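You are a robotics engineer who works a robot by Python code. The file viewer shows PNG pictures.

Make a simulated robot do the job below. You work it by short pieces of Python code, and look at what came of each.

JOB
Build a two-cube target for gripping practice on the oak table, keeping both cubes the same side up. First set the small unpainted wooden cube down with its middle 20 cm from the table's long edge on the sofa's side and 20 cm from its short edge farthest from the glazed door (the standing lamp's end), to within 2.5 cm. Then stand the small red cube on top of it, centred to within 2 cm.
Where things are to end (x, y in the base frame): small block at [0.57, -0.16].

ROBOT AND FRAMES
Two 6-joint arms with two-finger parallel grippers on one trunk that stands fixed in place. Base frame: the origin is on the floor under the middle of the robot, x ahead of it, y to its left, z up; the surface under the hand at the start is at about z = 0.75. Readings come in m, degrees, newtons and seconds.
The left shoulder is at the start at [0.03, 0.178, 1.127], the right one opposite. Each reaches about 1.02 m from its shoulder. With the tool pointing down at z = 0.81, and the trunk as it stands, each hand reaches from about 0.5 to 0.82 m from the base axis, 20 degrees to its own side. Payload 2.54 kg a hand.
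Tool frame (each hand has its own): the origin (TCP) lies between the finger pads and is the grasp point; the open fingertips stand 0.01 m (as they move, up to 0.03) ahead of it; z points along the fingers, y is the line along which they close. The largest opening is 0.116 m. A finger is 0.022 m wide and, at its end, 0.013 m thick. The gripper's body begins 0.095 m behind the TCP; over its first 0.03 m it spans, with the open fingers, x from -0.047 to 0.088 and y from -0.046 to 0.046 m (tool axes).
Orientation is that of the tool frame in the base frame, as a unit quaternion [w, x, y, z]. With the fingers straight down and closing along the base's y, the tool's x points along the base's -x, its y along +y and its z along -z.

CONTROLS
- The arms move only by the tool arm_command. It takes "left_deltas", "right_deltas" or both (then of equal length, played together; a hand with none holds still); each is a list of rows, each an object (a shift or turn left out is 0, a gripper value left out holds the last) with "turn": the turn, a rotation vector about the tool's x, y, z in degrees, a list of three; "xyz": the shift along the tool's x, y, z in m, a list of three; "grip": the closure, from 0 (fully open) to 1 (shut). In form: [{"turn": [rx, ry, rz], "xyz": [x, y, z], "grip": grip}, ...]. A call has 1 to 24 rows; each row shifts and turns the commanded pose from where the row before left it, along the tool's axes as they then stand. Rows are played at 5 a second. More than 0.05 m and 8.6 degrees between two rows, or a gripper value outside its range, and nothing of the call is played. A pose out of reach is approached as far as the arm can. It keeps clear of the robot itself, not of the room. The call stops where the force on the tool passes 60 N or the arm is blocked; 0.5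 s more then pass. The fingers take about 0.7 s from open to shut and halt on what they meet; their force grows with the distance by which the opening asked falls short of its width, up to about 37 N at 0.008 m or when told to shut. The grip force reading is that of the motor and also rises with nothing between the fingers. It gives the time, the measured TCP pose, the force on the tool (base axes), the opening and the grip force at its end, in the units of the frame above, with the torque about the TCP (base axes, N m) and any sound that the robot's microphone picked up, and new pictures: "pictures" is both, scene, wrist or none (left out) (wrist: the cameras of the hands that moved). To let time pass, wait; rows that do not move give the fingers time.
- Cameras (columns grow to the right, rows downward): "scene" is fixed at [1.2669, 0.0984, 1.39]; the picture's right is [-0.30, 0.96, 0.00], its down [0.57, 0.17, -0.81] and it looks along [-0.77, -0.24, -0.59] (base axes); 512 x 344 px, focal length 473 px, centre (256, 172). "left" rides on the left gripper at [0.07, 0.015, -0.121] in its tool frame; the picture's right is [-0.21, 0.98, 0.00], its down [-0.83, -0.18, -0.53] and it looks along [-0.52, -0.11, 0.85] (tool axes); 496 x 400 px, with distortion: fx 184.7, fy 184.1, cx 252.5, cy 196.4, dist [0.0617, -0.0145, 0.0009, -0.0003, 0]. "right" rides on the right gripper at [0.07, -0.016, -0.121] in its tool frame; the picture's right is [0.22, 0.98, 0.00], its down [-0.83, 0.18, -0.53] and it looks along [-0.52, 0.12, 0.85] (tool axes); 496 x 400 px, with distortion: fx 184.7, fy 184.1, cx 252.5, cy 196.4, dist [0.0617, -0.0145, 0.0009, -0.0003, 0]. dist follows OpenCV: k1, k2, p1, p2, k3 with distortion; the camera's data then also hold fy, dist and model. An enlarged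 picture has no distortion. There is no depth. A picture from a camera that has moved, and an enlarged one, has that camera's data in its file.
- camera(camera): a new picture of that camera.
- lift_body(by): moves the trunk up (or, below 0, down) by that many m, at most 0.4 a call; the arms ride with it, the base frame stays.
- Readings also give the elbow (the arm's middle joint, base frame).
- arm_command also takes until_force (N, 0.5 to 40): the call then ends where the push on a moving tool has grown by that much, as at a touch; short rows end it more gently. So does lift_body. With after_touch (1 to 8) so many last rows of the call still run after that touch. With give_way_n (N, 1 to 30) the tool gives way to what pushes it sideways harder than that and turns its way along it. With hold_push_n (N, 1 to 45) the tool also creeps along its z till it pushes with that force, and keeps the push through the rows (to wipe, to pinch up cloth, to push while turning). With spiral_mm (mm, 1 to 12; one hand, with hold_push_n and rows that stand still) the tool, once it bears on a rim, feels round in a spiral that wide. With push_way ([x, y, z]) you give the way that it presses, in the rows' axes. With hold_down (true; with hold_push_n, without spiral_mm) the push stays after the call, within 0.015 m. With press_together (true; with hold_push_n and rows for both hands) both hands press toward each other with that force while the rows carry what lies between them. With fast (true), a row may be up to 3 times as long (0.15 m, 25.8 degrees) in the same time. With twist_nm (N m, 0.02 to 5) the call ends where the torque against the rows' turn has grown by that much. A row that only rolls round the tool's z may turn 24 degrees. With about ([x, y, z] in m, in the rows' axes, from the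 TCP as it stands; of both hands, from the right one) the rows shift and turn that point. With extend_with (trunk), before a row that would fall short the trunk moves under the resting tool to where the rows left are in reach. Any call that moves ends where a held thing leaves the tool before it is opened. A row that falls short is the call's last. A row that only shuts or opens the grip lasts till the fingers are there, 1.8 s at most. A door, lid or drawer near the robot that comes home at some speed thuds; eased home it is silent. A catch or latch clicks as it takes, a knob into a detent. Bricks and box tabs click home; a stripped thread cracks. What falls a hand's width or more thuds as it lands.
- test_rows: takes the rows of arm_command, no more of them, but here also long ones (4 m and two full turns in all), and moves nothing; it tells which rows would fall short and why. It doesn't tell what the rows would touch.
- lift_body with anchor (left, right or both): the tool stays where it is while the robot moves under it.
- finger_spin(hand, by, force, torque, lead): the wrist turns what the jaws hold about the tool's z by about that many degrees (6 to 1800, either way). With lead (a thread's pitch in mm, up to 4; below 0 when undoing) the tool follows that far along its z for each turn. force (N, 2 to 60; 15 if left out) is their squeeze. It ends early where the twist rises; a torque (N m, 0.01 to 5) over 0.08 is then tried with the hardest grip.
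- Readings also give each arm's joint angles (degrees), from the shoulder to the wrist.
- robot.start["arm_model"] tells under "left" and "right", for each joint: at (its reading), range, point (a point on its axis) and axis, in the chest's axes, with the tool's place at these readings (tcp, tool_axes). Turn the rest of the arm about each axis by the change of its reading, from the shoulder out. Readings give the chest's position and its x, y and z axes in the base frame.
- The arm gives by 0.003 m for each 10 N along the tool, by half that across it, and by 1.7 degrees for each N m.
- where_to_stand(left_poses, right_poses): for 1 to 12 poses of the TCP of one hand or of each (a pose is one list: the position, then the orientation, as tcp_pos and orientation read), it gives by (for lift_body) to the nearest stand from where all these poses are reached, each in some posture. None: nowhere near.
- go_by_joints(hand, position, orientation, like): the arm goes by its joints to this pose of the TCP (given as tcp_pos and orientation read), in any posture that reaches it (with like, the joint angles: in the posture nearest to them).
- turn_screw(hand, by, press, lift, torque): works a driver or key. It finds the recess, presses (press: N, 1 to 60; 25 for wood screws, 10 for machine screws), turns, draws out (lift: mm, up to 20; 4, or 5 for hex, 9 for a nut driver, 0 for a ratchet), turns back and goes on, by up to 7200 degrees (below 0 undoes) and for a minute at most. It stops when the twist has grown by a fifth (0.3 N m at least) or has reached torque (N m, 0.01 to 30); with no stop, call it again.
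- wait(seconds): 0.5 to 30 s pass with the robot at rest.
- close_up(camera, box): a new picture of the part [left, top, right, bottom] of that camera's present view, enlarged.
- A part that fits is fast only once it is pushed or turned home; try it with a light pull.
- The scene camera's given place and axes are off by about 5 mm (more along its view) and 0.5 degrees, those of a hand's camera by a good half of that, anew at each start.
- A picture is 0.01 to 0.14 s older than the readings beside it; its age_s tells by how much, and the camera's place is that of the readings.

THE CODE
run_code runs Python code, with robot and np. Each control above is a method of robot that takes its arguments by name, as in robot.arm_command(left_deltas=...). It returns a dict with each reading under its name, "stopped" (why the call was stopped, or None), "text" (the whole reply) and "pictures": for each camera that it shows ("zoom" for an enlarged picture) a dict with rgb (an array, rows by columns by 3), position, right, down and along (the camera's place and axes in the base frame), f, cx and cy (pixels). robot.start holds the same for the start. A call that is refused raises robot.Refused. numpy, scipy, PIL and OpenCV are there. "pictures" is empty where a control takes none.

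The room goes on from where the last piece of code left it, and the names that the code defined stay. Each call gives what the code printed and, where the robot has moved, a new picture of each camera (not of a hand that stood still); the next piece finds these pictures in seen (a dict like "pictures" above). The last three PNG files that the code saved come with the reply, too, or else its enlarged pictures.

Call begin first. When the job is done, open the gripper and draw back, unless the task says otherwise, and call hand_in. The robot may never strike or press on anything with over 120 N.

Request:
begin()

```text
The code runs in /workdir/runs/start0.
time: 0.0
left_tcp_pos: [0.5455, 0.1793, 0.965]
left_orientation: [0.0, -0.001, 1.0, 0.001]
left_force: [0.2, 0.4, -0.2]
left_wrist_torque: [-0.01, 0.02, -0.01]
left_opening: 0.1162
left_gripper_force: 0.1
left_joint angles: [0.2, 29.3, 0.0, 133.0, 0.0, 89.8, -0.2]
left_elbow: [0.2022, 0.1789, 1.4328]
right_tcp_pos: [0.4342, -0.2286, 0.9648]
right_orientation: [0.001, 0.0, 1.0, 0.0]
right_force: [0.7, -0.7, 0.2]
right_wrist_torque: [0.02, -0.02, 0.01]
right_opening: 0.1162
right_gripper_force: 0.0
right_joint angles: [7.1, 16.4, 0.0, 141.4, -0.1, 89.9, -7.1]
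right_elbow: [0.1294, -0.1912, 1.4678]
trunk travel left (down, up): [-0.175, 0.365]
chest position: [0.0029, 0.0006, 1.1262]
chest axes: [[1.0, 0.0004, -0.0027], [-0.0004, 1.0, 0.0001], [0.0027, -0.0001, 1.0]]
at 0 s; pictures: scene, right, left
```

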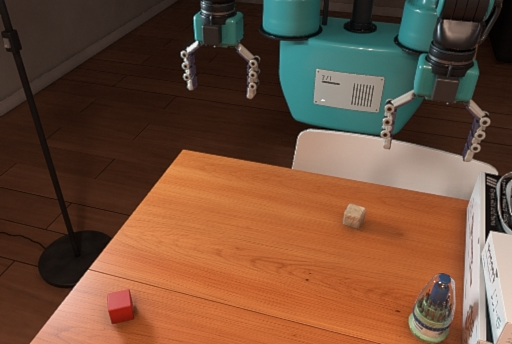

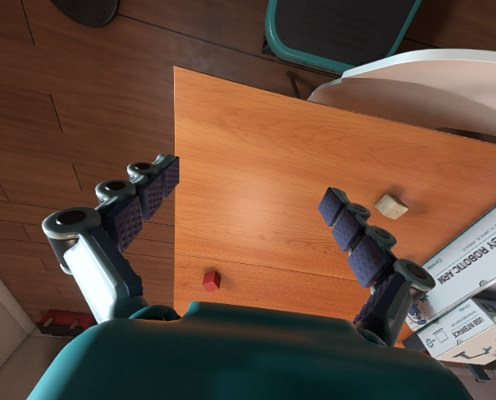

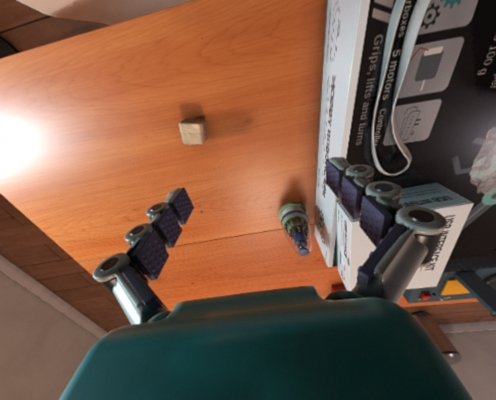

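```python
import numpy as np, cv2
from PIL import Image
S=robot.start
print(S.keys())
for k,p in S['pictures'].items():
    print(k,{a:(b if a!='rgb' else b.shape) for a,b in p.items()})
print(S['arm_model'])
z1=robot.close_up('scene',[324,190,384,240])
z2=robot.close_up('scene',[90,280,150,330])
for i,z in enumerate([z1,z2]):
    p=z['pictures']['zoom']
    print({a:(b if a!='rgb' else b.shape) for a,b in p.items()})
```

```text
dict_keys(['stopped', 'text', 'time', 'left_tcp_pos', 'left_orientation', 'left_force', 'left_wrist_torque', 'left_opening', 'left_gripper_force', 'left_joint angles', 'left_elbow', 'right_tcp_pos', 'right_orientation', 'right_force', 'right_wrist_torque', 'right_opening', 'right_gripper_force', 'right_joint angles', 'right_elbow', 'trunk travel left (down, up)', 'chest position', 'chest axes', 'pictures', 'arm_model'])
scene {'position': array([1.2669, 0.0984, 1.39  ]), 'right': array([-0.2951,  0.9555,  0.    ]), 'down': array([ 0.5651,  0.1746, -0.8064]), 'along': array([-0.7704, -0.238 , -0.5914]), 'f': 472.6, 'cx': 256.0, 'cy': 172.0, 'age_s': 0.047, 'rgb': (344, 512, 3)}
right {'position': array([ 0.3644, -0.2436,  1.0841]), 'right': array([-0.214 ,  0.9768, -0.0017]), 'down': array([0.8262, 0.1818, 0.5333]), 'along': array([ 0.5212,  0.1127, -0.8459]), 'f': 184.7, 'cx': 252.5, 'cy': 196.4, 'fy': 184.1, 'dist': array([ 0.0617, -0.0145,  0.0009, -0.0003,  0.    ]), 'model': 'radial', 'age_s': 0.05, 'rgb': (400, 496, 3)}
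left {'position': array([0.4755, 0.1957, 1.0868]), 'right': array([ 2.144e-01,  9.768e-01, -7.000e-04]), 'down': array([ 0.8266, -0.1811,  0.5328]), 'along': array([ 0.5202, -0.1148, -0.8463]), 'f': 184.7, 'cx': 252.5, 'cy': 196.4, 'fy': 184.1, 'dist': array([ 0.0617, -0.0145,  0.0009, -0.0003,  0.    ]), 'model': 'radial', 'age_s': 0.044, 'rgb': (400, 496, 3)}
{'left': {'at': [0.18, 29.34, 0.0, 133.02, 0.03, 89.84, -0.18], 'range': [[-129.0, 129.0], [-52.0, 84.0], [0.0, 0.0], [28.0, 167.0], [-164.0, 164.0], [-115.0, 115.0], [-172.0, 172.0]], 'point': [[0.0274, 0.1783, -0.1624], [0.0269, 0.1783, 0.0014], [0.0787, 0.1785, 0.094], [0.1993, 0.1789, 0.3101], [0.4386, 0.1796, 0.088], [0.5386, 0.1799, 0.0883], [0.5389, 0.1799, 0.0233]], 'axis': [[-0.0027, 0.0001, 1.0], [0.0, 0.0, 0.0], [0.0, 0.0, 0.0], [0.0, 0.0, 0.0], [-1.0, -0.0032, -0.0027], [-0.0032, 1.0, -0.0006], [-0.0054, 0.0006, 1.0]], 'slides': [False, False, False, False, False, False, False], 'tcp': [0.5399, 0.1798, -0.1567], 'tool_axes': [[-1.0, 0.0, -0.0054], [0.0, 1.0, -0.0006], [0.0054, -0.0006, -1.0]]}, 'right': {'at': [7.08, 16.43, 0.0, 141.41, -0.07, 89.88, -7.08], 'range': [[-129.0, 129.0], [-52.0, 84.0], [0.0, 0.0], [28.0, 167.0], [-164.0, 164.0], [-115.0, 115.0], [-172.0, 172.0]], 'point': [[0.0274, -0.178, -0.1623], [0.0269, -0.178, 0.0014], [0.0564, -0.1817, 0.1032], [0.1252, -0.1903, 0.3409], [0.328, -0.2154, 0.0863], [0.4272, -0.2277, 0.0866], [0.4275, -0.2278, 0.0216]], 'axis': [[0.0027, -0.0001, -1.0], [0.0, 0.0, 0.0], [0.0, 0.0, 0.0], [0.0, 0.0, 0.0], [0.9924, -0.1232, 0.0027], [0.1232, 0.9924, -0.001], [0.0046, -0.0016, -1.0]], 'slides': [False, False, False, False, False, False, False], 'tcp': [0.4284, -0.2281, -0.1584], 'tool_axes': [[-1.0, -0.0001, -0.0046], [-0.0001, 1.0, -0.0016], [0.0046, -0.0016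, -1.0]]}}
Traceback (most recent call last):
  File "code1", line 9, in <module>
    z1=robot.close_up('scene',[324,190,384,240])
TypeError: Robot.__getattr__.<locals>.call() takes 0 positional arguments but 2 were given
at 0 s; pictures: none, as the robot has not moved
```

```python
z1=robot.close_up(camera='scene',box=[324,190,384,240])
z2=robot.close_up(camera='scene',box=[90,280,150,330])
z3=robot.close_up(camera='left',box=[160,100,230,160])
for i,z in enumerate([z1,z2,z3]):
    p=z['pictures']['zoom']
    print({a:(b if a!='rgb' else b.shape) for a,b in p.items()})
```

```text
{'position': array([1.2669, 0.0984, 1.39  ]), 'right': array([-0.2951,  0.9555,  0.    ]), 'down': array([ 0.5651,  0.1746, -0.8064]), 'along': array([-0.7704, -0.238 , -0.5914]), 'f': 3251.3, 'cx': -418.2, 'cy': -123.8, 'age_s': 0.047, 'rgb': (344, 512, 3)}
{'position': array([1.2669, 0.0984, 1.39  ]), 'right': array([-0.2951,  0.9555,  0.    ]), 'down': array([ 0.5651,  0.1746, -0.8064]), 'along': array([-0.7704, -0.238 , -0.5914]), 'f': 3251.3, 'cx': 1191.7, 'cy': -743.0, 'age_s': 0.047, 'rgb': (344, 512, 3)}
{'position': array([0.4755, 0.1957, 1.0868]), 'right': array([ 2.144e-01,  9.768e-01, -7.000e-04]), 'down': array([ 0.8266, -0.1811,  0.5328]), 'along': array([ 0.5202, -0.1148, -0.8463]), 'f': 1226.6, 'cx': 623.8, 'cy': 632.9, 'age_s': 0.044, 'rgb': (394, 496, 3)}
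at 0 s; pictures: 002_zoom.png, 003_zoom.png, 004_zoom.png
```

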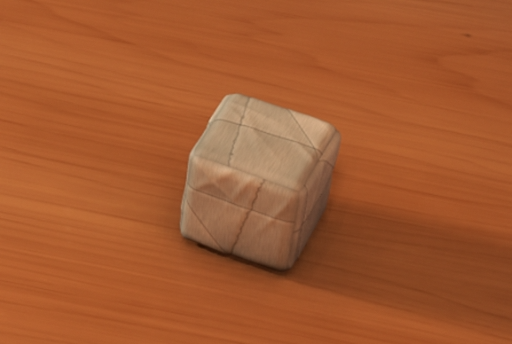

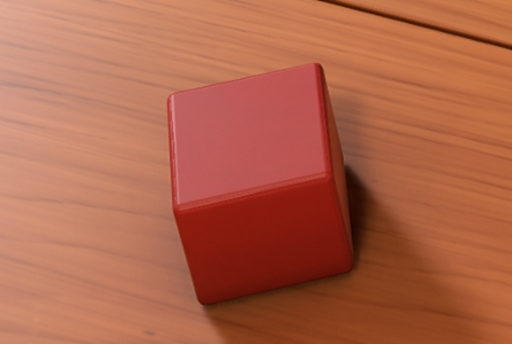

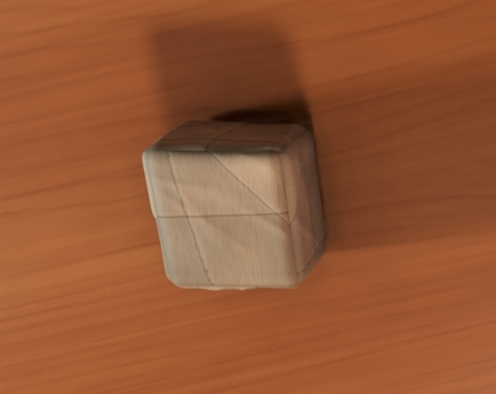

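```python
from scipy.spatial.transform import Rotation as Rot
def ray(p,u,v):
    if 'dist' in p and p.get('dist') is not None:
        K=np.array([[p['f'],0,p['cx']],[0,p['fy'],p['cy']],[0,0,1]])
        x,y=cv2.undistortPointsIter(np.array([[[u,v]]],float),K,np.array(p['dist']),None,None,(3,100,1e-9))[0,0]
    else:
        x=(u-p['cx'])/p['f'];y=(v-p['cy'])/p['f']
    d=x*np.array(p['right'])+y*np.array(p['down'])+np.array(p['along'])
    return np.array(p['position']),d/np.linalg.norm(d)
def onz(p,u,v,z):
    o,d=ray(p,u,v); return o+d*(z-o[2])/d[2]
def tri(*rs):
    A=np.zeros((3,3));b=np.zeros(3)
    for o,d in rs:
        M=np.eye(3)-np.outer(d,d);A+=M;b+=M@o
    x=np.linalg.solve(A,b)
    return x,[np.linalg.norm(np.cross(x-o,d)) for o,d in rs]
def proj(p,X):
    X=np.array(X)-p['position']
    c=np.array([X@p['right'],X@p['down'],X@p['along']])
    if 'dist' in p and p.get('dist') is not None:
        K=np.array([[p['f'],0,p['cx']],[0,p['fy'],p['cy']],[0,0,1]])
        return cv2.projectPoints(c[None],np.zeros(3),np.zeros(3),K,np.array(p['dist']))[0][0,0]
    return np.array([p['cx']+p['f']*c[0]/c[2],p['cy']+p['f']*c[1]/c[2]])
np.set_printoptions(precision=4,suppress=True)
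P=S['pictures']
Z1,Z2,Z3=[z['pictures']['zoom'] for z in (z1,z2,z3)]
print('corner',tri(ray(P['scene'],183,150),ray(P['right'],174,66)))
print('wood top',tri(ray(Z1,265,140),ray(Z3,222,217)))
print('red',tri(ray(P['scene'],120,305),ray(P['right'],211.5,280.5)))
for z in (0.78,):
  print([onz(Z1,*q,z) for q in [(228,93),(340,130),(303,191),(188,154)]])
  print([onz(Z3,*q,z) for q in [(141,150),(286,152),(297,288),(167,287)]])
  print([onz(Z2,*q,z) for q in [(168,94),(321,62),(331,177),(175,208)]])
print([onz(Z2,*q,0.75) for q in [(201,306),(353,270)]])
print([onz(Z1,*q,0.75) for q in [(181,236),(291,270)]])
for q in [(183,150),(292,168),(465,200),(91,269),(32,343)]: print(q,onz(P['scene'],*q,0.75))
for q in [(174,66),(308,100),(495,143),(174,253),(174,305)]: print(q,onz(P['right'],*q,0.75))
```

```text
corner (array([ 0.3771, -0.3657,  0.7336]), [np.float64(0.002225882073522948), np.float64(0.002225882073523013)])
wood top (array([0.5273, 0.0787, 0.7713]), [np.float64(0.0021699987926173847), np.float64(0.002169998792617369)])
red (array([ 0.8636, -0.2552,  0.7631]), [np.float64(0.0016138281591099647), np.float64(0.0016138281591099547)])
[array([0.5187, 0.0639, 0.78  ]), array([0.5257, 0.097 , 0.78  ]), array([0.5552, 0.0901, 0.78  ]), array([0.549 , 0.0569, 0.78  ])]
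[array([0.5076, 0.0713, 0.78  ]), array([0.5154, 0.1047, 0.78  ]), array([0.5466, 0.0959, 0.78  ]), array([0.5393, 0.0641, 0.78  ])]
[array([ 0.8607, -0.2787,  0.78  ]), array([ 0.8417, -0.2491,  0.78  ]), array([ 0.8707, -0.2302,  0.78  ]), array([ 0.8888, -0.2598,  0.78  ])]
[array([ 0.8925, -0.2569,  0.75  ]), array([ 0.8733, -0.2282,  0.75  ])]
[array([0.5502, 0.0584, 0.75  ]), array([0.5551, 0.0906, 0.75  ])]
(183, 150) [ 0.399  -0.3566  0.75  ]
(292, 168) [ 0.3936 -0.0841  0.75  ]
(465, 200) [0.3984 0.2936 0.75  ]
(91, 269) [ 0.8007 -0.3546  0.75  ]
(32, 343) [ 0.9582 -0.3565  0.75  ]
(174, 66) [ 0.376  -0.3578  0.75  ]
(308, 100) [ 0.3743 -0.152   0.75  ]
(495, 143) [0.3742 0.1838 0.75  ]
(174, 253) [ 0.7847 -0.3612  0.75  ]
(174, 305) [ 1.0351 -0.3592  0.75  ]
at 0 s; pictures: none, as the robot has not moved
```

```python
def q2R(q): return Rot.from_quat([q[1],q[2],q[3],q[0]])
def R2q(R):
    x,y,z,w=R.as_quat(); return [float(w),float(x),float(y),float(z)]
Rd=Rot.from_matrix(np.diag([-1.,1,-1]))
def ori(yaw,tilt=0):
    # tilt>0: fingers lean outward (toward yaw direction)
    return Rot.from_euler('z',yaw,degrees=True)*Rot.from_euler('y',-tilt,degrees=True)*Rd
state=dict(S)
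def pose(h): return np.array(state[h+'_tcp_pos']),q2R(state[h+'_orientation'])
def mkrows(p0,R0,p1,R1,step=0.03,ang=6,grip=None):
    p1=np.array(p1,float)
    rv=(R0.inv()*R1).as_rotvec(degrees=True)
    n=max(1,int(np.ceil(max(np.linalg.norm(p1-p0)/step,np.linalg.norm(rv)/ang))))
    rows=[];R=R0
    for i in range(n):
        r={'xyz':[float(a) for a in R.inv().apply((p1-p0)/n)],'turn':[float(a) for a in rv/n]}
        if grip is not None: r['grip']=grip
        rows.append(r);R=R*Rot.from_rotvec(rv/n,degrees=True)
    return rows
def show(r,h):
    R=q2R(r[h+'_orientation'])
    print(h,'t',r['time'],'pos',r[h+'_tcp_pos'],'z',R.apply([0,0,1]),'y',R.apply([0,1,0]),'F',r[h+'_force'],'open',r[h+'_opening'],'gf',r[h+'_gripper_force'],'stop',r['stopped'])
def cmd(h,rows,**k):
    r=robot.arm_command(**{h+'_deltas':rows},**k); state.update(r); show(r,h); return r
def move(h,p1,R1=None,step=0.03,ang=6,grip=None,**k):
    p0,R0=pose(h)
    if R1 is None: R1=R0
    rows=mkrows(p0,R0,p1,R1,step,ang,grip)
    for i in range(0,len(rows),24):
        r=cmd(h,rows[i:i+24],**k)
        if r['stopped']: break
    return r
def P7(p,R): return [float(a) for a in p]+R2q(R)
print(robot.where_to_stand(left_poses=[P7([0.528,0.083,0.76],ori(-13)),P7([0.57,-0.16,0.76],ori(-13)),P7([0.57,-0.16,0.86],ori(-13))])['text'])
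print(robot.where_to_stand(right_poses=[P7([0.528,0.083,0.76],ori(-13)),P7([0.57,-0.16,0.76],ori(-13)),P7([0.57,-0.16,0.86],ori(-13))])['text'])
for t in (0,10,20,30,40):
  for yaw in (32,-58):
    print(t,yaw,robot.where_to_stand(right_poses=[P7([0.866,-0.255,0.76],ori(yaw,t)),P7([0.866,-0.255,0.83],ori(yaw,t))])['text'])
```

```text
by: 0.0
by: 0.1
0 32 by: None
0 -58 by: None
10 32 by: None
10 -58 by: None
20 32 by: None
20 -58 by: None
30 32 by: None
30 -58 by: None
40 32 by: -0.1
40 -58 by: None
at 0 s; pictures: scene
```

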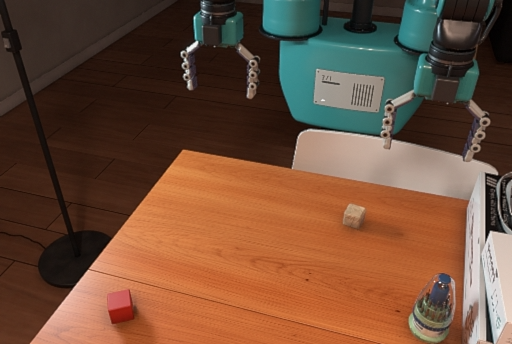

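```python
for t in (25,30,35,40,45,50,55):
  for yaw in (33,20,0):
    print(t,yaw,robot.where_to_stand(right_poses=[P7([0.862,-0.257,0.775],ori(yaw,t)),P7([0.855,-0.26,0.83],ori(yaw,t))])['text'],end=' | ')
  print(robot.where_to_stand(left_poses=[P7([0.862,-0.257,0.775],ori(-57,t))])['text'])
for t in (35,40,45):
  for yaw in (33,15,0,-13,-30,-57):
    print(t,yaw,robot.where_to_stand(right_poses=[P7([0.565,-0.16,0.81],ori(yaw,t)),P7([0.565,-0.16,0.86],ori(yaw,t))])['text'],end=' | ')
  print()
p0,R0=pose('left')
print(robot.test_rows(left_deltas=mkrows(p0,R0,[0.528,0.083,0.88],ori(-13)))['text'])
```

```text
25 33 by: None | 25 20 by: None | 25 0 by: -0.1 | by: None
30 33 by: None | 30 20 by: -0.1 | 30 0 by: -0.1 | by: None
35 33 by: -0.1 | 35 20 by: -0.1 | 35 0 by: -0.1 | by: None
40 33 by: -0.1 | 40 20 by: -0.1 | 40 0 by: -0.1 | by: None
45 33 by: -0.1 | 45 20 by: -0.1 | 45 0 by: -0.1 | by: None
50 33 by: -0.1 | 50 20 by: -0.1 | 50 0 by: -0.1 | by: None
55 33 by: -0.1 | 55 20 by: -0.1 | 55 0 by: -0.1 | by: None
35 33 by: -0.1 | 35 15 by: -0.1 | 35 0 by: -0.1 | 35 -13 by: -0.1 | 35 -30 by: -0.1 | 35 -57 by: 0.0 | 
40 33 by: -0.1 | 40 15 by: -0.1 | 40 0 by: -0.1 | 40 -13 by: -0.1 | 40 -30 by: -0.1 | 40 -57 by: 0.0 | 
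45 33 by: -0.1 | 45 15 by: None | 45 0 by: None | 45 -13 by: None | 45 -30 by: -0.1 | 45 -57 by: -0.1 | 
every row is in reach
at 0 s; pictures: scene
```

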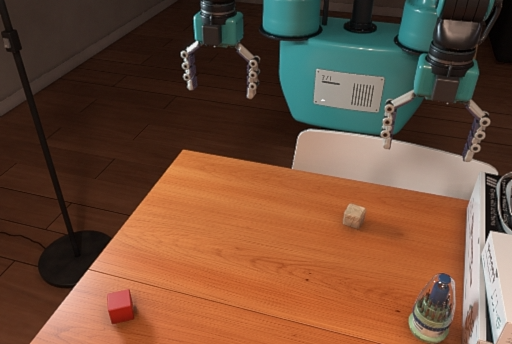

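```python
r=move('left',[0.528,0.083,0.87],ori(-13))
LA=robot.camera(camera='left')['pictures']['left']
c=proj(LA,[0.528,0.083,0.765]);print(c)
ZA=robot.close_up(camera='left',box=[int(c[0]-40),int(c[1]-32),int(c[0]+40),int(c[1]+32)])['pictures']['zoom']
```

```text
left t 2.2 pos [0.5287, 0.0842, 0.8716] z [ 0.002  -0.0002 -1.    ] y [0.2225 0.9749 0.0002] F [0.2, -0.1, -0.5] open 0.1162 gf 0.0 stop None
[252.2815 147.2589]
at 2 s; pictures: scene, left, 068_zoom.png
```

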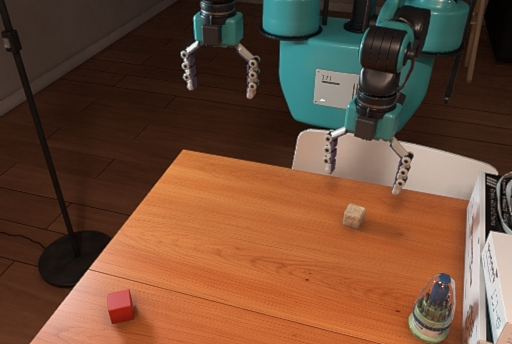

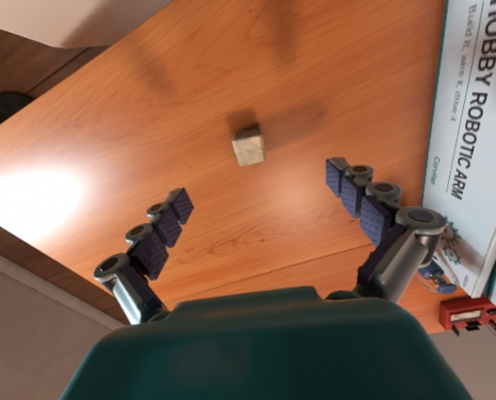

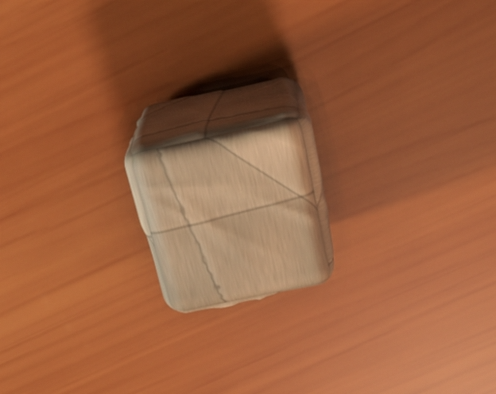

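```python
print(tri(ray(ZA,188,226),ray(Z3,183,215)),tri(ray(ZA,188,226),ray(Z1,240,124)),tri(ray(ZA,188,226),ray(Z3,183,215),ray(Z1,240,124)))
print(tri(ray(ZA,315,193),ray(Z3,287,213)),tri(ray(ZA,315,193),ray(Z1,319,150)))
for z in (0.77,0.775,0.78):
    c=np.array([onz(ZA,*q,z) for q in [(124,154),(308,116),(334,280),(168,314)]]);print(z,c,c.mean(0),[np.linalg.norm(c[i]-c[i-1]) for i in range(4)])
for z in (0.74,0.745,0.75):
    print([onz(ZA,*q,z) for q in [(143,106),(296,76)]])
```

```text
(array([0.526 , 0.0705, 0.7698]), [np.float64(0.0007741256262583717), np.float64(0.0007741256262583093)]) (array([0.5253, 0.07  , 0.7746]), [np.float64(0.0010380719990173949), np.float64(0.001038071999017397)]) (array([0.525 , 0.0707, 0.7737]), [np.float64(0.000575284476810916), np.float64(0.001750787364262129), np.float64(0.0019016058824167193)])
(array([0.5314, 0.0958, 0.7678]), [np.float64(0.0006291909014484863), np.float64(0.0006291909014486069)]) (array([0.5299, 0.0941, 0.7745]), [np.float64(0.0019076143302138619), np.float64(0.0019076143302138731)])
0.77 [[0.5087 0.0654 0.77  ]
 [0.5172 0.1003 0.77  ]
 [0.5494 0.092  0.77  ]
 [0.5416 0.0579 0.77  ]] [0.5292 0.0789 0.77  ] [np.float64(0.03379838220991882), np.float64(0.035938794299571246), np.float64(0.03328653849136401), np.float64(0.03502104017623062)]
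0.775 [[0.5076 0.0665 0.775 ]
 [0.516  0.1006 0.775 ]
 [0.5475 0.0925 0.775 ]
 [0.5398 0.0591 0.775 ]] [0.5277 0.0797 0.775 ] [np.float64(0.03303852649476779), np.float64(0.035130817809023336), np.float64(0.03253819005405818), np.float64(0.03423369664708876)]
0.78 [[0.5066 0.0676 0.78  ]
 [0.5148 0.1009 0.78  ]
 [0.5456 0.093  0.78  ]
 [0.5381 0.0604 0.78  ]] [0.5263 0.0805 0.78  ] [np.float64(0.03227867077961664), np.float64(0.03432284131847541), np.float64(0.031789841616752246), np.float64(0.033446353117946866)]
[array([0.5076, 0.0674, 0.74  ]), array([0.5159, 0.0995, 0.74  ])]
[array([0.5067, 0.0684, 0.745 ]), array([0.5148, 0.0998, 0.745 ])]
[array([0.5058, 0.0693, 0.75  ]), array([0.5138, 0.1001, 0.75  ])]
at 2 s; pictures: none, as the robot has not moved
```

```python
r=move('left',[0.528,0.0795,0.825],ori(-13.3),step=0.015,grip=0.45)
r=cmd('left',[{},{}])
LB=robot.camera(camera='left')['pictures']['left']
c=proj(LB,[0.528,0.0795,0.78]);print(c)
ZB=robot.close_up(camera='left',box=[int(c[0]-75),int(c[1]-50),int(c[0]+75),int(c[1]+70)])['pictures']['zoom']
ZS=robot.close_up(camera='scene',box=[300,150,420,240])['pictures']['zoom']
```

```text
left t 3.5 pos [0.5266, 0.0795, 0.8245] z [ 0.0022  0.0018 -1.    ] y [0.2286 0.9735 0.0022] F [-0.5, 0.5, 0.0] open 0.0641 gf 0.0 stop None
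left t 4.7 pos [0.5262, 0.079, 0.8251] z [ 0.002  -0.0002 -1.    ] y [0.2286 0.9735 0.0002] F [-0.5, -0.8, 0.3] open 0.0641 gf 0.1 stop None
[254.5874 166.2447]
at 5 s; pictures: scene, left, 073_zoom.png, 074_zoom.png
```

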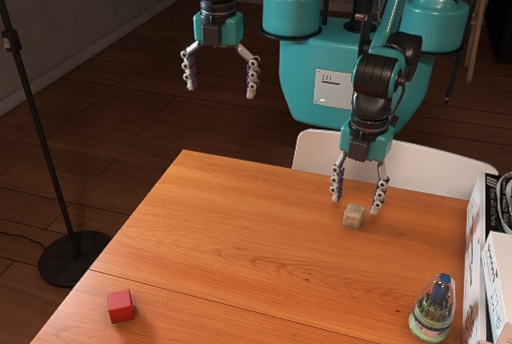

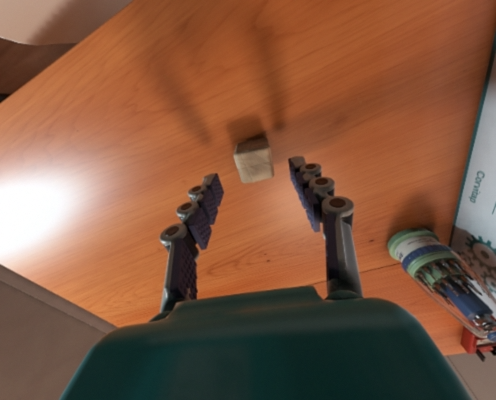

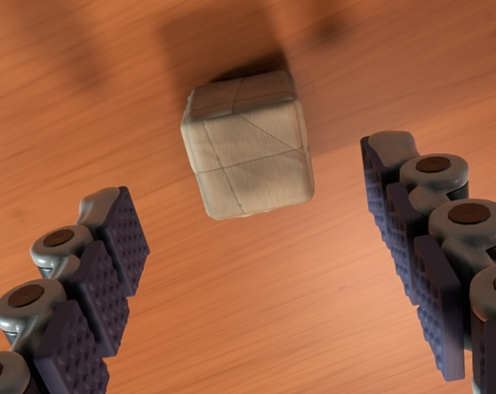

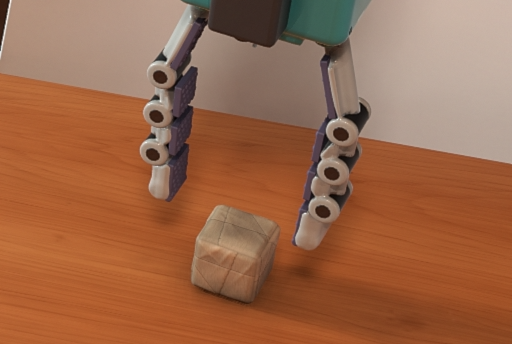

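```python
def toolpt(p,u,v,h,yv):
    o,d=ray(p,u,v);p0,R0=pose(h)
    o=R0.inv().apply(o-p0);d=R0.inv().apply(d)
    return o+d*(yv-o[1])/d[1]
print(toolpt(ZB,126,186,'left',-0.032),toolpt(ZB,150,251,'left',-0.032),toolpt(ZB,361,138,'left',0.032),toolpt(ZB,369,207,'left',0.032))
print(tri(ray(ZB,222,167),ray(Z3,183,215),ray(ZA,188,226)))
for z in (0.77,0.775):
    c=np.array([onz(ZB,*q,z) for q in [(180,124),(300,98),(315,198),(211,222)]]);print(z,c,c.mean(0))
print(tri(ray(ZB,126,186),ray(ZS,186,152)))
```

```text
[ 0.0061 -0.032   0.0288] [-0.0156 -0.032   0.0298] [0.0055 0.032  0.0302] [-0.0157  0.032   0.0311]
(array([0.5255, 0.0716, 0.7753]), [np.float64(0.0017418891581018362), np.float64(0.0017521272515829008), np.float64(0.0006168952652202788)])
0.77 [[0.5112 0.0643 0.77  ]
 [0.5195 0.0999 0.77  ]
 [0.5517 0.0917 0.77  ]
 [0.545  0.0574 0.77  ]] [0.5318 0.0783 0.77  ]
0.775 [[0.5098 0.0655 0.775 ]
 [0.5179 0.1001 0.775 ]
 [0.5492 0.0921 0.775 ]
 [0.5427 0.0588 0.775 ]] [0.5299 0.0792 0.775 ]
(array([0.5107, 0.0473, 0.8024]), [np.float64(0.004075241402821981), np.float64(0.0040752414028220225)])
at 5 s; pictures: none, as the robot has not moved
```

```python
r=move('left',[0.526,0.0797,0.780],ori(-13.3),step=0.01,until_force=4)
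ZS=robot.close_up(camera='scene',box=[310,175,400,240])['pictures']['zoom']
ZB=robot.close_up(camera='left',box=[180,130,330,250])['pictures']['zoom']
```

```text
left t 7.0 pos [0.5259, 0.0783, 0.7813] z [ 0.0002  0.002  -1.    ] y [0.2363 0.9717 0.002 ] F [-0.9, -0.8, -0.7] open 0.0641 gf 0.1 stop None
at 7 s; pictures: scene, left, 077_zoom.png, 078_zoom.png
```

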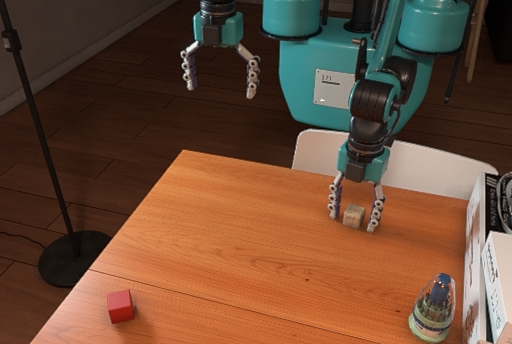

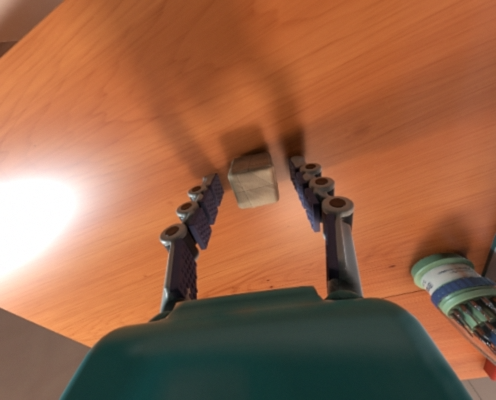

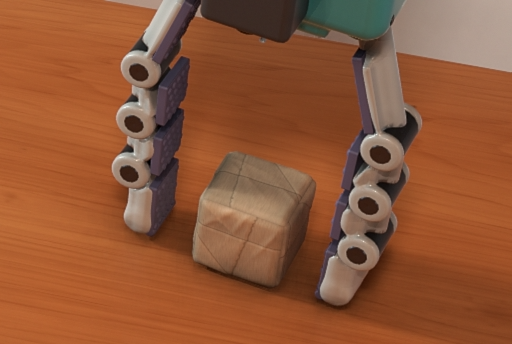

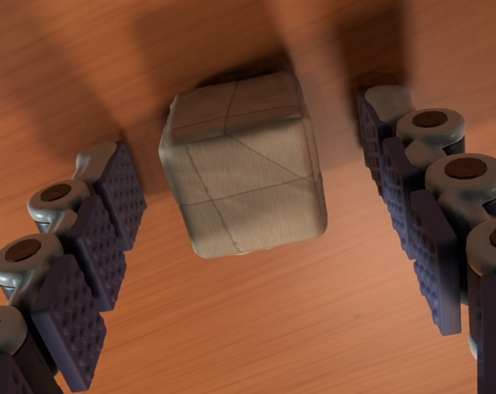

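```python
r=cmd('left',[{'grip':0.55},{'grip':0.62},{'grip':0.68},{'grip':0.74},{'grip':0.8},{},{}])
print(r['text'])
ZS=robot.close_up(camera='scene',box=[310,175,400,240])['pictures']['zoom']
```

```text
left t 8.9 pos [0.5254, 0.079, 0.7818] z [-0.0015  0.0042 -1.    ] y [0.2363 0.9717 0.0037] F [1.1, -0.7, 1.9] open 0.036 gf 37.0 stop None
time: 8.9
left_tcp_pos: [0.5254, 0.079, 0.7818]
left_orientation: [-0.001, 0.119, 0.993, 0.002]
left_force: [1.1, -0.7, 1.9]
left_mean force: [0.03, -0.12, 0.82]
left_wrist_torque: [0.01, -0.02, 0.03]
left_opening: 0.036
left_gripper_force: 37.0
left_joint angles: [-11.4, 54.2, 0.0, 159.2, -0.1, 90.0, -2.4]
left_elbow: [0.3121, 0.1219, 1.3365]
right_tcp_pos: [0.4339, -0.229, 0.9647]
right_orientation: [0.0, 0.0, 1.0, 0.001]
right_force: [-0.7, 0.2, 0.0]
right_mean force: [-0.08, -0.23, 0.09]
right_wrist_torque: [0.0, 0.01, -0.03]
right_opening: 0.1162
right_gripper_force: 0.0
right_joint angles: [7.1, 16.4, 0.0, 141.4, -0.1, 89.9, -7.1]
right_elbow: [0.1294, -0.1912, 1.4678]
left joints allow a turn about the tool's z of: [170.0, -170.0]
trunk travel left (down, up): [-0.175, 0.365]
chest position: [0.003, 0.0001, 1.1262]
chest axes: [[1.0, 0.0, -0.0028], [0.0, 1.0, 0.0005], [0.0028, -0.0005, 1.0]]
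at 9 s; pictures: scene, left, 081_zoom.png
```

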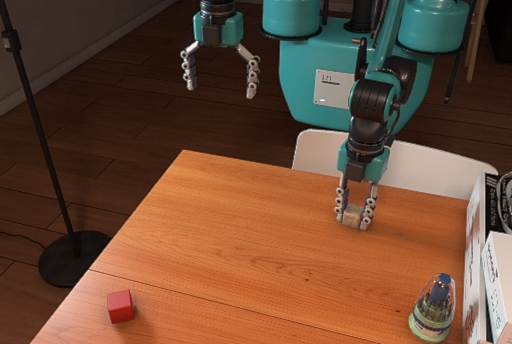

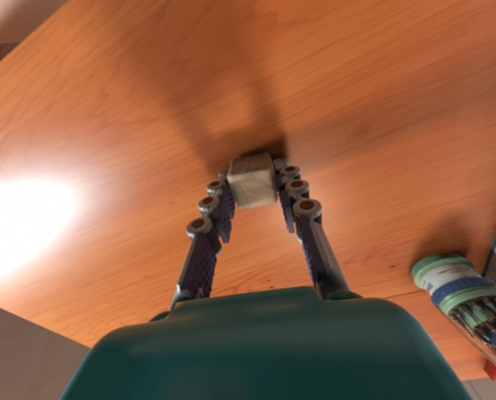

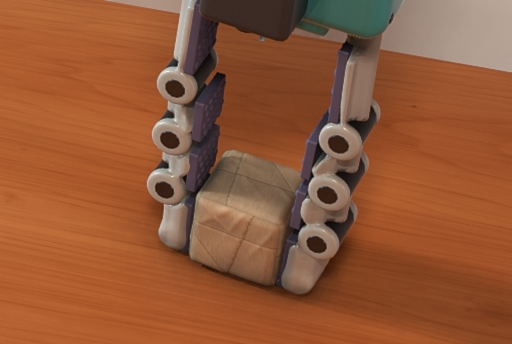

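```python
r=move('left',[0.5255,0.079,0.85],ori(-13.3),step=0.015)
print('lamp base',onz(P['scene'],75,255,0.03),onz(P['right'],85,0,0.03))
p0,R0=pose('right')
print(robot.test_rows(right_deltas=mkrows(p0,R0,[0.52,-0.43,0.98],ori(0)))['text'])
ZS=robot.close_up(camera='scene',box=[300,130,420,230])['pictures']['zoom']
```

```text
left t 10.7 pos [0.5258, 0.0778, 0.8492] z [-0.0025 -0.0037 -1.    ] y [ 0.2305  0.9731 -0.0042] F [-0.2, -0.3, -0.2] open 0.036 gf 36.7 stop None
lamp base [ 0.2314 -0.9652  0.03  ] [ 0.2673 -0.9334  0.03  ]
every row is in reach
at 11 s; pictures: scene, left, 085_zoom.png
```

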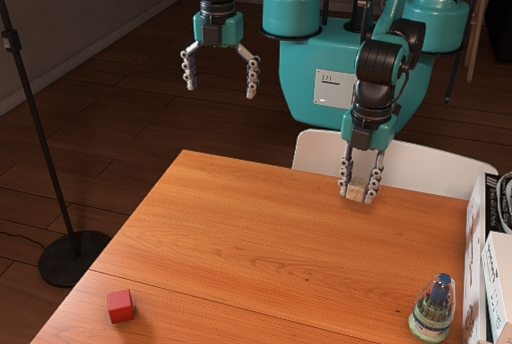

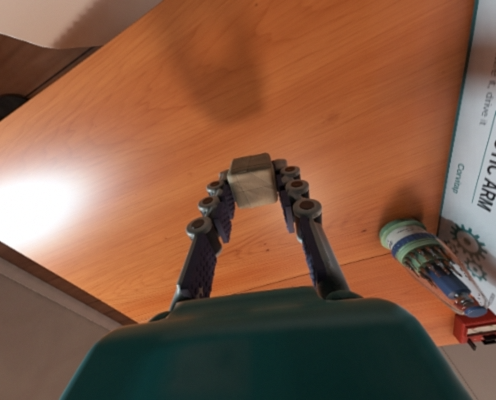

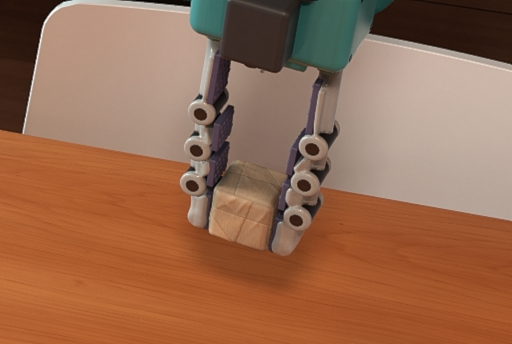

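```python
r=move('right',[0.52,-0.43,0.98],ori(0))
p0,R0=pose('left')
rows=mkrows(p0,R0,[0.571,-0.16,0.83],ori(-13.3))
t=robot.test_rows(left_deltas=rows)['text'];print(t)
if 'every row' in t:
    r=move('left',[0.571,-0.16,0.83],ori(-13.3),step=0.025)
```

```text
right t 13.6 pos [0.5197, -0.428, 0.9815] z [ 0.     0.002 -1.   ] y [0.    1.    0.002] F [-0.4, 0.6, 0.3] open 0.1162 gf 0.0 stop None
every row is in reach
left t 16.1 pos [0.5725, -0.1593, 0.8288] z [-0.0007 -0.006  -1.    ] y [ 0.2286  0.9735 -0.006 ] F [-0.6, 0.7, -0.2] open 0.036 gf 36.5 stop None
at 16 s; pictures: scene, right, left
```

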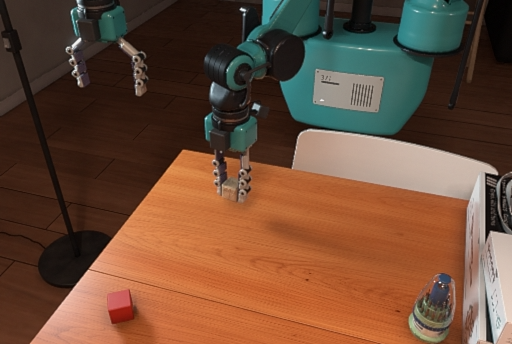

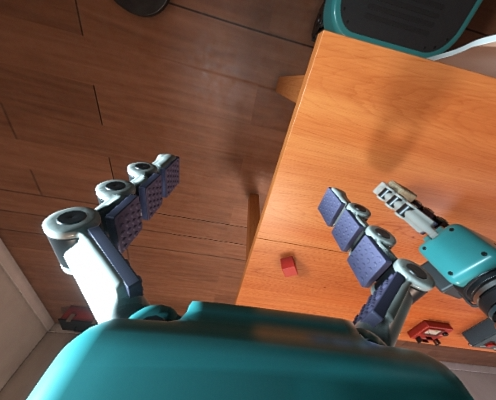

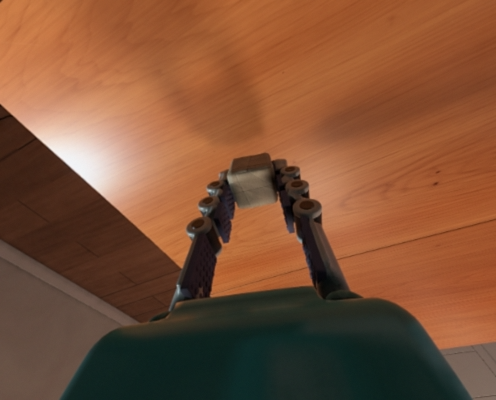

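```python
R2=seen['right'];L2=seen['left']
print('corner',tri(ray(P['right'],174,66),ray(R2,323,30)),tri(ray(P['right'],174,66),ray(R2,323,30),ray(P['scene'],183,150)))
print([onz(R2,*q,0.743) for q in [(323,30),(432,60),(256,238),(237,303)]])
print([onz(L2,*q,0.743) for q in [(0,104),(100,192),(186,268)]])
print([onz(LA,*q,0.743) for q in [(0,124),(173,0)]])
print([onz(P['scene'],*q,0.743) for q in [(183,150),(292,168),(91,269)]])
```

```text
corner (array([ 0.375 , -0.3593,  0.7471]), [np.float64(0.001221253577298923), np.float64(0.0012212535772988258)]) (array([ 0.3761, -0.3622,  0.7377]), [np.float64(0.00032848249549087327), np.float64(0.006074230810527024), np.float64(0.006006918805915924)])
[array([ 0.373 , -0.3588,  0.743 ]), array([ 0.3726, -0.1851,  0.743 ]), array([ 0.7934, -0.3593,  0.743 ]), array([ 1.1075, -0.3547,  0.743 ])]
[array([ 0.4261, -0.3572,  0.743 ]), array([ 0.5365, -0.3551,  0.743 ]), array([ 0.7077, -0.3502,  0.743 ])]
[array([ 0.3806, -0.1867,  0.743 ]), array([0.3796, 0.0719, 0.743 ])]
[array([ 0.3895, -0.3615,  0.743 ]), array([ 0.3841, -0.0861,  0.743 ]), array([ 0.7956, -0.3596,  0.743 ])]
at 16 s; pictures: none, as the robot has not moved
```

```python
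r=move('left',[0.571,-0.16,0.795],ori(-13.3),step=0.012)
r=cmd('left',[{},{}])
p0,R0=pose('left')
r=move('left',[0.571,-0.16,0.776],ori(-13.3),step=0.002,until_force=3)
print(r['text'][:600])
ZS=robot.close_up(camera='scene',box=[190,160,290,240])['pictures']['zoom']
```

```text
left t 17.2 pos [0.5714, -0.1599, 0.7939] z [ 0.0009  0.008  -1.    ] y [0.2266 0.974  0.008 ] F [0.4, -0.5, -0.5] open 0.036 gf 37.4 stop None
left t 17.7 pos [0.5711, -0.1598, 0.7939] z [-0.0011  0.0082 -1.    ] y [0.2266 0.974  0.0077] F [0.2, -0.1, 0.7] open 0.036 gf 36.8 stop None
left t 20.0 pos [0.5697, -0.1576, 0.7814] z [ 0.  0. -1.] y [0.2286 0.9735 0.    ] F [-0.5, -0.1, 0.4] open 0.036 gf 36.7 stop stopped in row 9 (left hand): the force on the tool changed by as much as was asked; the commanded pose now lies on the row's line, as far along as the tool got
time: 20.0
left_tcp_pos: [0.5697, -0.1576, 0.7814]
left_orientation: [0.0, 0.115, 0.993, 0.0]
left_force: [-0.5, -0.1, 0.4]
left_wrist_torque: [-0.02, 0.02, 0.02]
left_opening: 0.036
left_gripper_force: 36.7
left_joint angles: [-31.9, 64.9, 0.0, 139.3, 0.0, 89.8, 18.7]
left_elbow: [0.3035, 0.0112, 1.2746]
right_tcp_pos: [0.52, -0.4281, 0.9812]
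right_orientation: [0.0, 0.0, 1.0, 0.001]
right_force: [-0.1, 0.0, -0.4]
right_wrist_torque: [0.01, 0.01, -0.02]
right_opening: 0.1162
right_gripper_force: 0.2
right_joint angles: [27.1, 31.9, 0.0, 127.4, -0.1, 89.9, -27.1]
right_elbow: [0.1944, -0.264,
at 20 s; pictures: scene, left, 094_zoom.png
```

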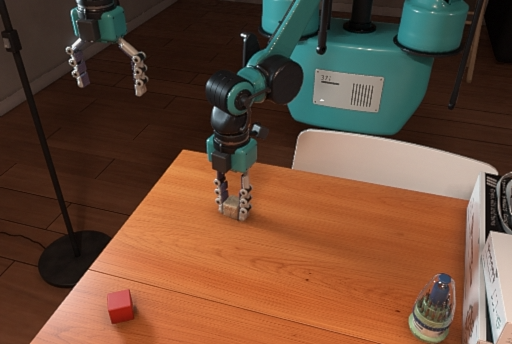

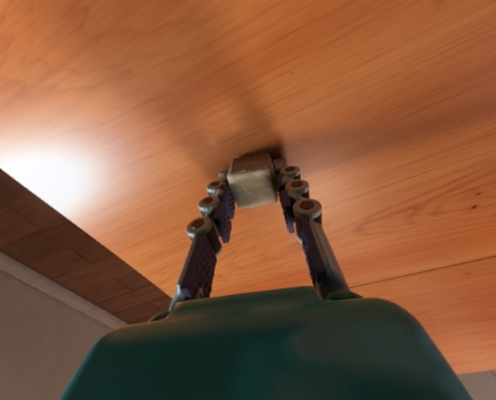

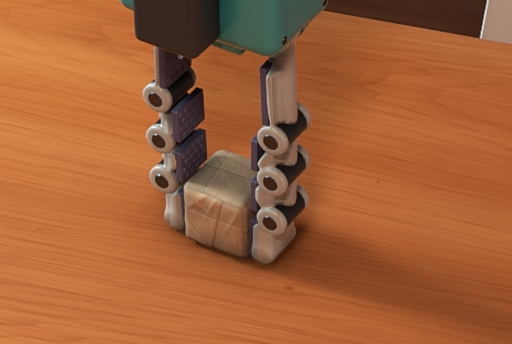

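```python
r=cmd('left',[{'grip':0.72},{'grip':0.67},{'grip':0.6},{'grip':0.5},{'grip':0.42},{},{}])
p0,R0=pose('left')
r=move('left',p0+[0,0,0.08],R0,step=0.015)
LC=robot.camera(camera='left')['pictures']['left']
c=proj(LC,[0.571,-0.158,0.765])
ZC=robot.close_up(camera='left',box=[int(c[0]-40),int(c[1]-32),int(c[0]+40),int(c[1]+32)])['pictures']['zoom']
```

```text
left t 22.0 pos [0.5692, -0.1577, 0.7813] z [ 0.  0. -1.] y [0.2344 0.9722 0.    ] F [-0.1, 0.5, -0.1] open 0.067 gf 0.0 stop None
left t 23.7 pos [0.5692, -0.1591, 0.8618] z [ 0.  0. -1.] y [0.2344 0.9722 0.    ] F [0.1, -0.5, 0.2] open 0.067 gf 0.1 stop None
at 24 s; pictures: scene, left, 099_zoom.png
```

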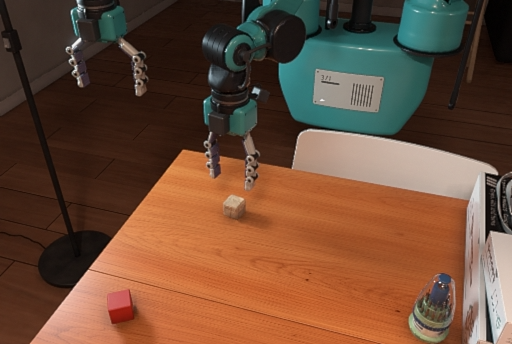

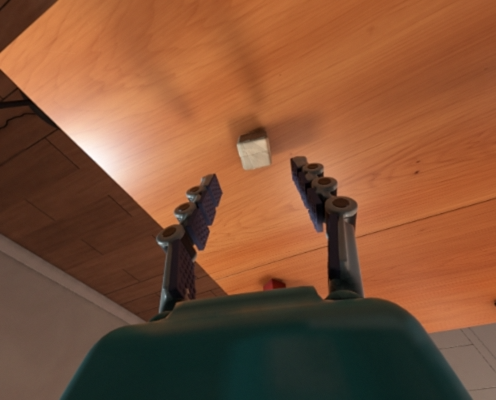

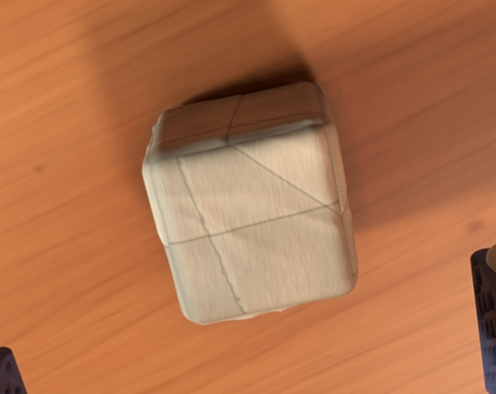

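```python
c=np.array([onz(ZC,*q,0.774) for q in [(141,164),(334,122),(358,292),(186,327)]]);print(c.mean(0))
print('corner',onz(LC,0,70,0.743))
r=move('left',[0.56,-0.12,0.92],ori(-10))
r=move('left',[0.53,0.14,1.05],ori(0))
ZS=robot.close_up(camera='scene',box=[250,0,512,200])['pictures']['zoom']
print('chair',tri(ray(P['scene'],303,130),ray(P['right'],345,72)))
```

```text
[ 0.5736 -0.1589  0.774 ]
corner [ 0.3892 -0.3616  0.743 ]
left t 25.0 pos [0.5611, -0.1204, 0.919] z [-0.0023 -0.0038 -1.    ] y [ 0.1714  0.9852 -0.0042] F [-0.7, -0.3, -0.4] open 0.067 gf 0.1 stop None
left t 27.7 pos [0.5297, 0.1406, 1.0521] z [ 0.002  0.004 -1.   ] y [0.002 1.    0.004] F [-0.4, -0.5, 0.6] open 0.067 gf 0.2 stop None
chair (array([ 0.3228, -0.1033,  0.7958]), [np.float64(0.02793251726514796), np.float64(0.02793251726514799)])
at 28 s; pictures: scene, left, 103_zoom.png
```

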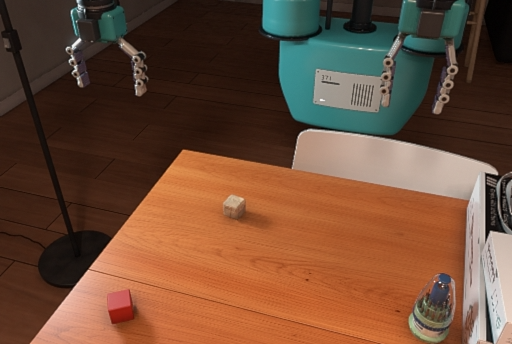

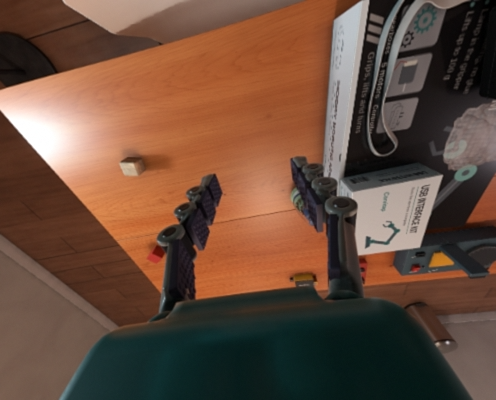

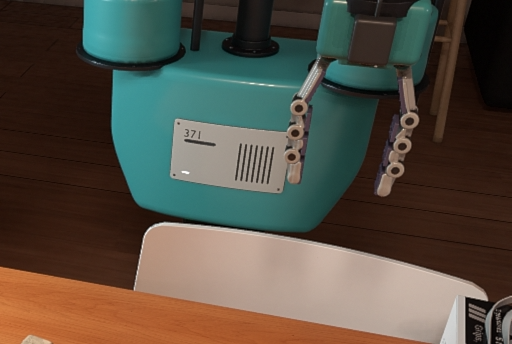

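```python
o,d=ray(P['scene'],348.5,91);print('plate',o+d*(0-o[1])/d[1])
o,d=ray(P['scene'],346,131);print('trunk bottom',o+d*(0-o[1])/d[1])
for z in (0.8,0.83,0.86):
    print(z,[onz(P['scene'],*q,z) for q in [(305,130),(400,141),(490,166)]],[onz(P['right'],*q,z) for q in [(345,72),(400,55),(490,50)]])
for yaw in (33,):
  for t in (33,35,38,40):
    print(t,[robot.where_to_stand(right_poses=[P7([0.86,-0.26,z],ori(yaw,t))])['text'] for z in (0.77,0.8,0.85,0.9)])
print(robot.where_to_stand(right_poses=[P7([0.86,-0.26,0.77],ori(33,38)),P7([0.85,-0.265,0.84],ori(33,38)),P7([0.56,-0.157,0.81],ori(-13,38)),P7([0.55,-0.157,0.86],ori(-13,38))])['text'])
```

```text
plate [0.1419 0.     0.8388]
trunk bottom [0.0565 0.     0.6692]
0.8 [array([ 0.3006, -0.0769,  0.8   ]), array([0.2837, 0.1441, 0.8   ]), array([0.3292, 0.3348, 0.8   ])] [array([ 0.3351, -0.1326,  0.8   ]), array([ 0.3076, -0.0776,  0.8   ]), array([0.2831, 0.0201, 0.8   ])]
0.83 [array([ 0.3497, -0.068 ,  0.83  ]), array([0.3337, 0.1417, 0.83  ]), array([0.3768, 0.3228, 0.83  ])] [array([ 0.3382, -0.1443,  0.83  ]), array([ 0.3136, -0.0952,  0.83  ]), array([ 0.2917, -0.0077,  0.83  ])]
0.86 [array([ 0.3989, -0.0591,  0.86  ]), array([0.3837, 0.1394, 0.86  ]), array([0.4245, 0.3108, 0.86  ])] [array([ 0.3413, -0.156 ,  0.86  ]), array([ 0.3196, -0.1127,  0.86  ]), array([ 0.3003, -0.0356,  0.86  ])]
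33 ['by: -0.1', 'by: -0.1', 'by: 0.0', 'by: 0.0']
35 ['by: -0.1', 'by: -0.1', 'by: 0.0', 'by: 0.0']
38 ['by: -0.1', 'by: -0.1', 'by: 0.0', 'by: 0.0']
40 ['by: -0.1', 'by: -0.1', 'by: 0.0', 'by: 0.0']
by: -0.1
at 28 s; pictures: scene
```

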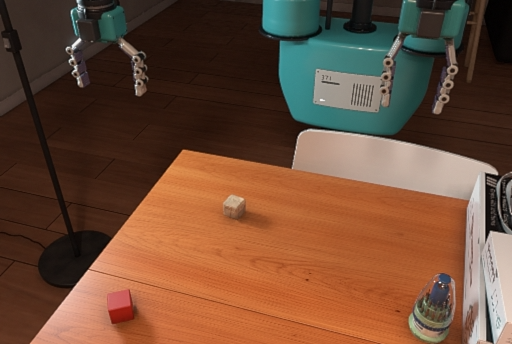

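```python
r=robot.lift_body(by=-0.1);state.update(r);show(r,'right');show(r,'left');print(r['chest position'],r['trunk travel left (down, up)'])
TILT=36
Rg=ori(33,TILT)
zg=Rg.apply([0,0,1]);print(zg)
red=np.array([0.866,-0.255,0.76])
pre=red-zg*0.12
p0,R0=pose('right')
rows=mkrows(p0,R0,pre,Rg,step=0.04,ang=6)
print(pre,len(rows),robot.test_rows(right_deltas=rows+[{'xyz':[0,0,0.02]}]*6)['text'])
```

```text
right t 29.4 pos [0.5184, -0.4288, 0.8828] z [ 0.     0.002 -1.   ] y [0.    1.    0.002] F [-0.7, -1.4, -0.2] open 0.1162 gf 0.0 stop None
left t 29.4 pos [0.5292, 0.1387, 0.9531] z [ 0.002  0.004 -1.   ] y [0.002 1.    0.004] F [-1.1, -1.0, -0.3] open 0.067 gf 0.1 stop None
[0.0034, -0.0009, 1.0261] [-0.075, 0.465]
[ 0.493   0.3201 -0.809 ]
[ 0.8068 -0.2934  0.8571] 9 every row is in reach
at 29 s; pictures: scene, right, left
```

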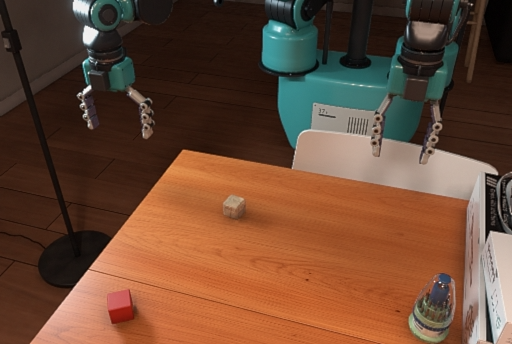

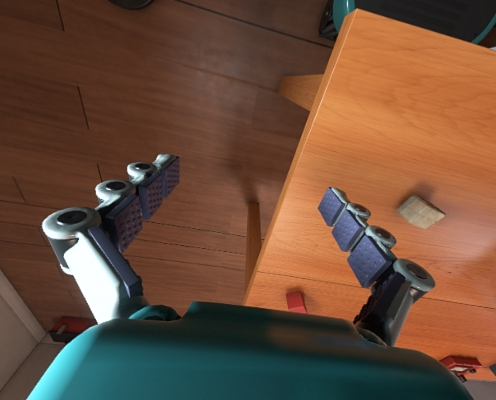

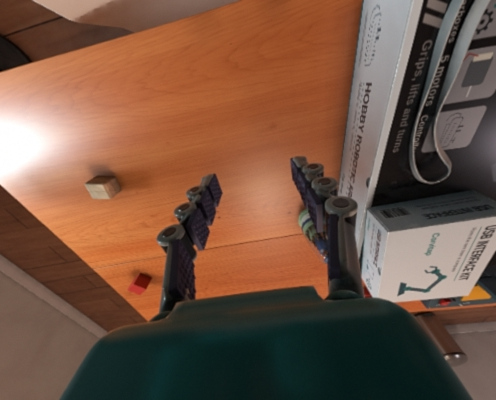

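```python
r=move('right',pre,Rg,step=0.025,ang=4,grip=0.42)
r=cmd('right',[{},{}]);print(r['right_joint angles'],r['right_elbow'])
RA=robot.camera(camera='right')['pictures']['right']
c=proj(RA,red)
ZD=robot.close_up(camera='right',box=[int(c[0]-40),int(c[1]-32),int(c[0]+40),int(c[1]+32)])['pictures']['zoom']
```

```text
right t 32.6 pos [0.8075, -0.2936, 0.8548] z [ 0.4853  0.3203 -0.8136] y [-0.5452  0.8383  0.0048] F [0.7, -0.2, -0.1] open 0.067 gf 0.0 stop None
right t 33.1 pos [0.8075, -0.2935, 0.8547] z [ 0.4849  0.3207 -0.8137] y [-0.5467  0.8373  0.0042] F [0.0, -0.1, -0.7] open 0.067 gf 0.1 stop None
[16.5, 57.4, 0.0, 119.5, 28.7, 67.7, -55.3] [0.3149, -0.2635, 1.2197]
at 33 s; pictures: scene, right, 129_zoom.png
```

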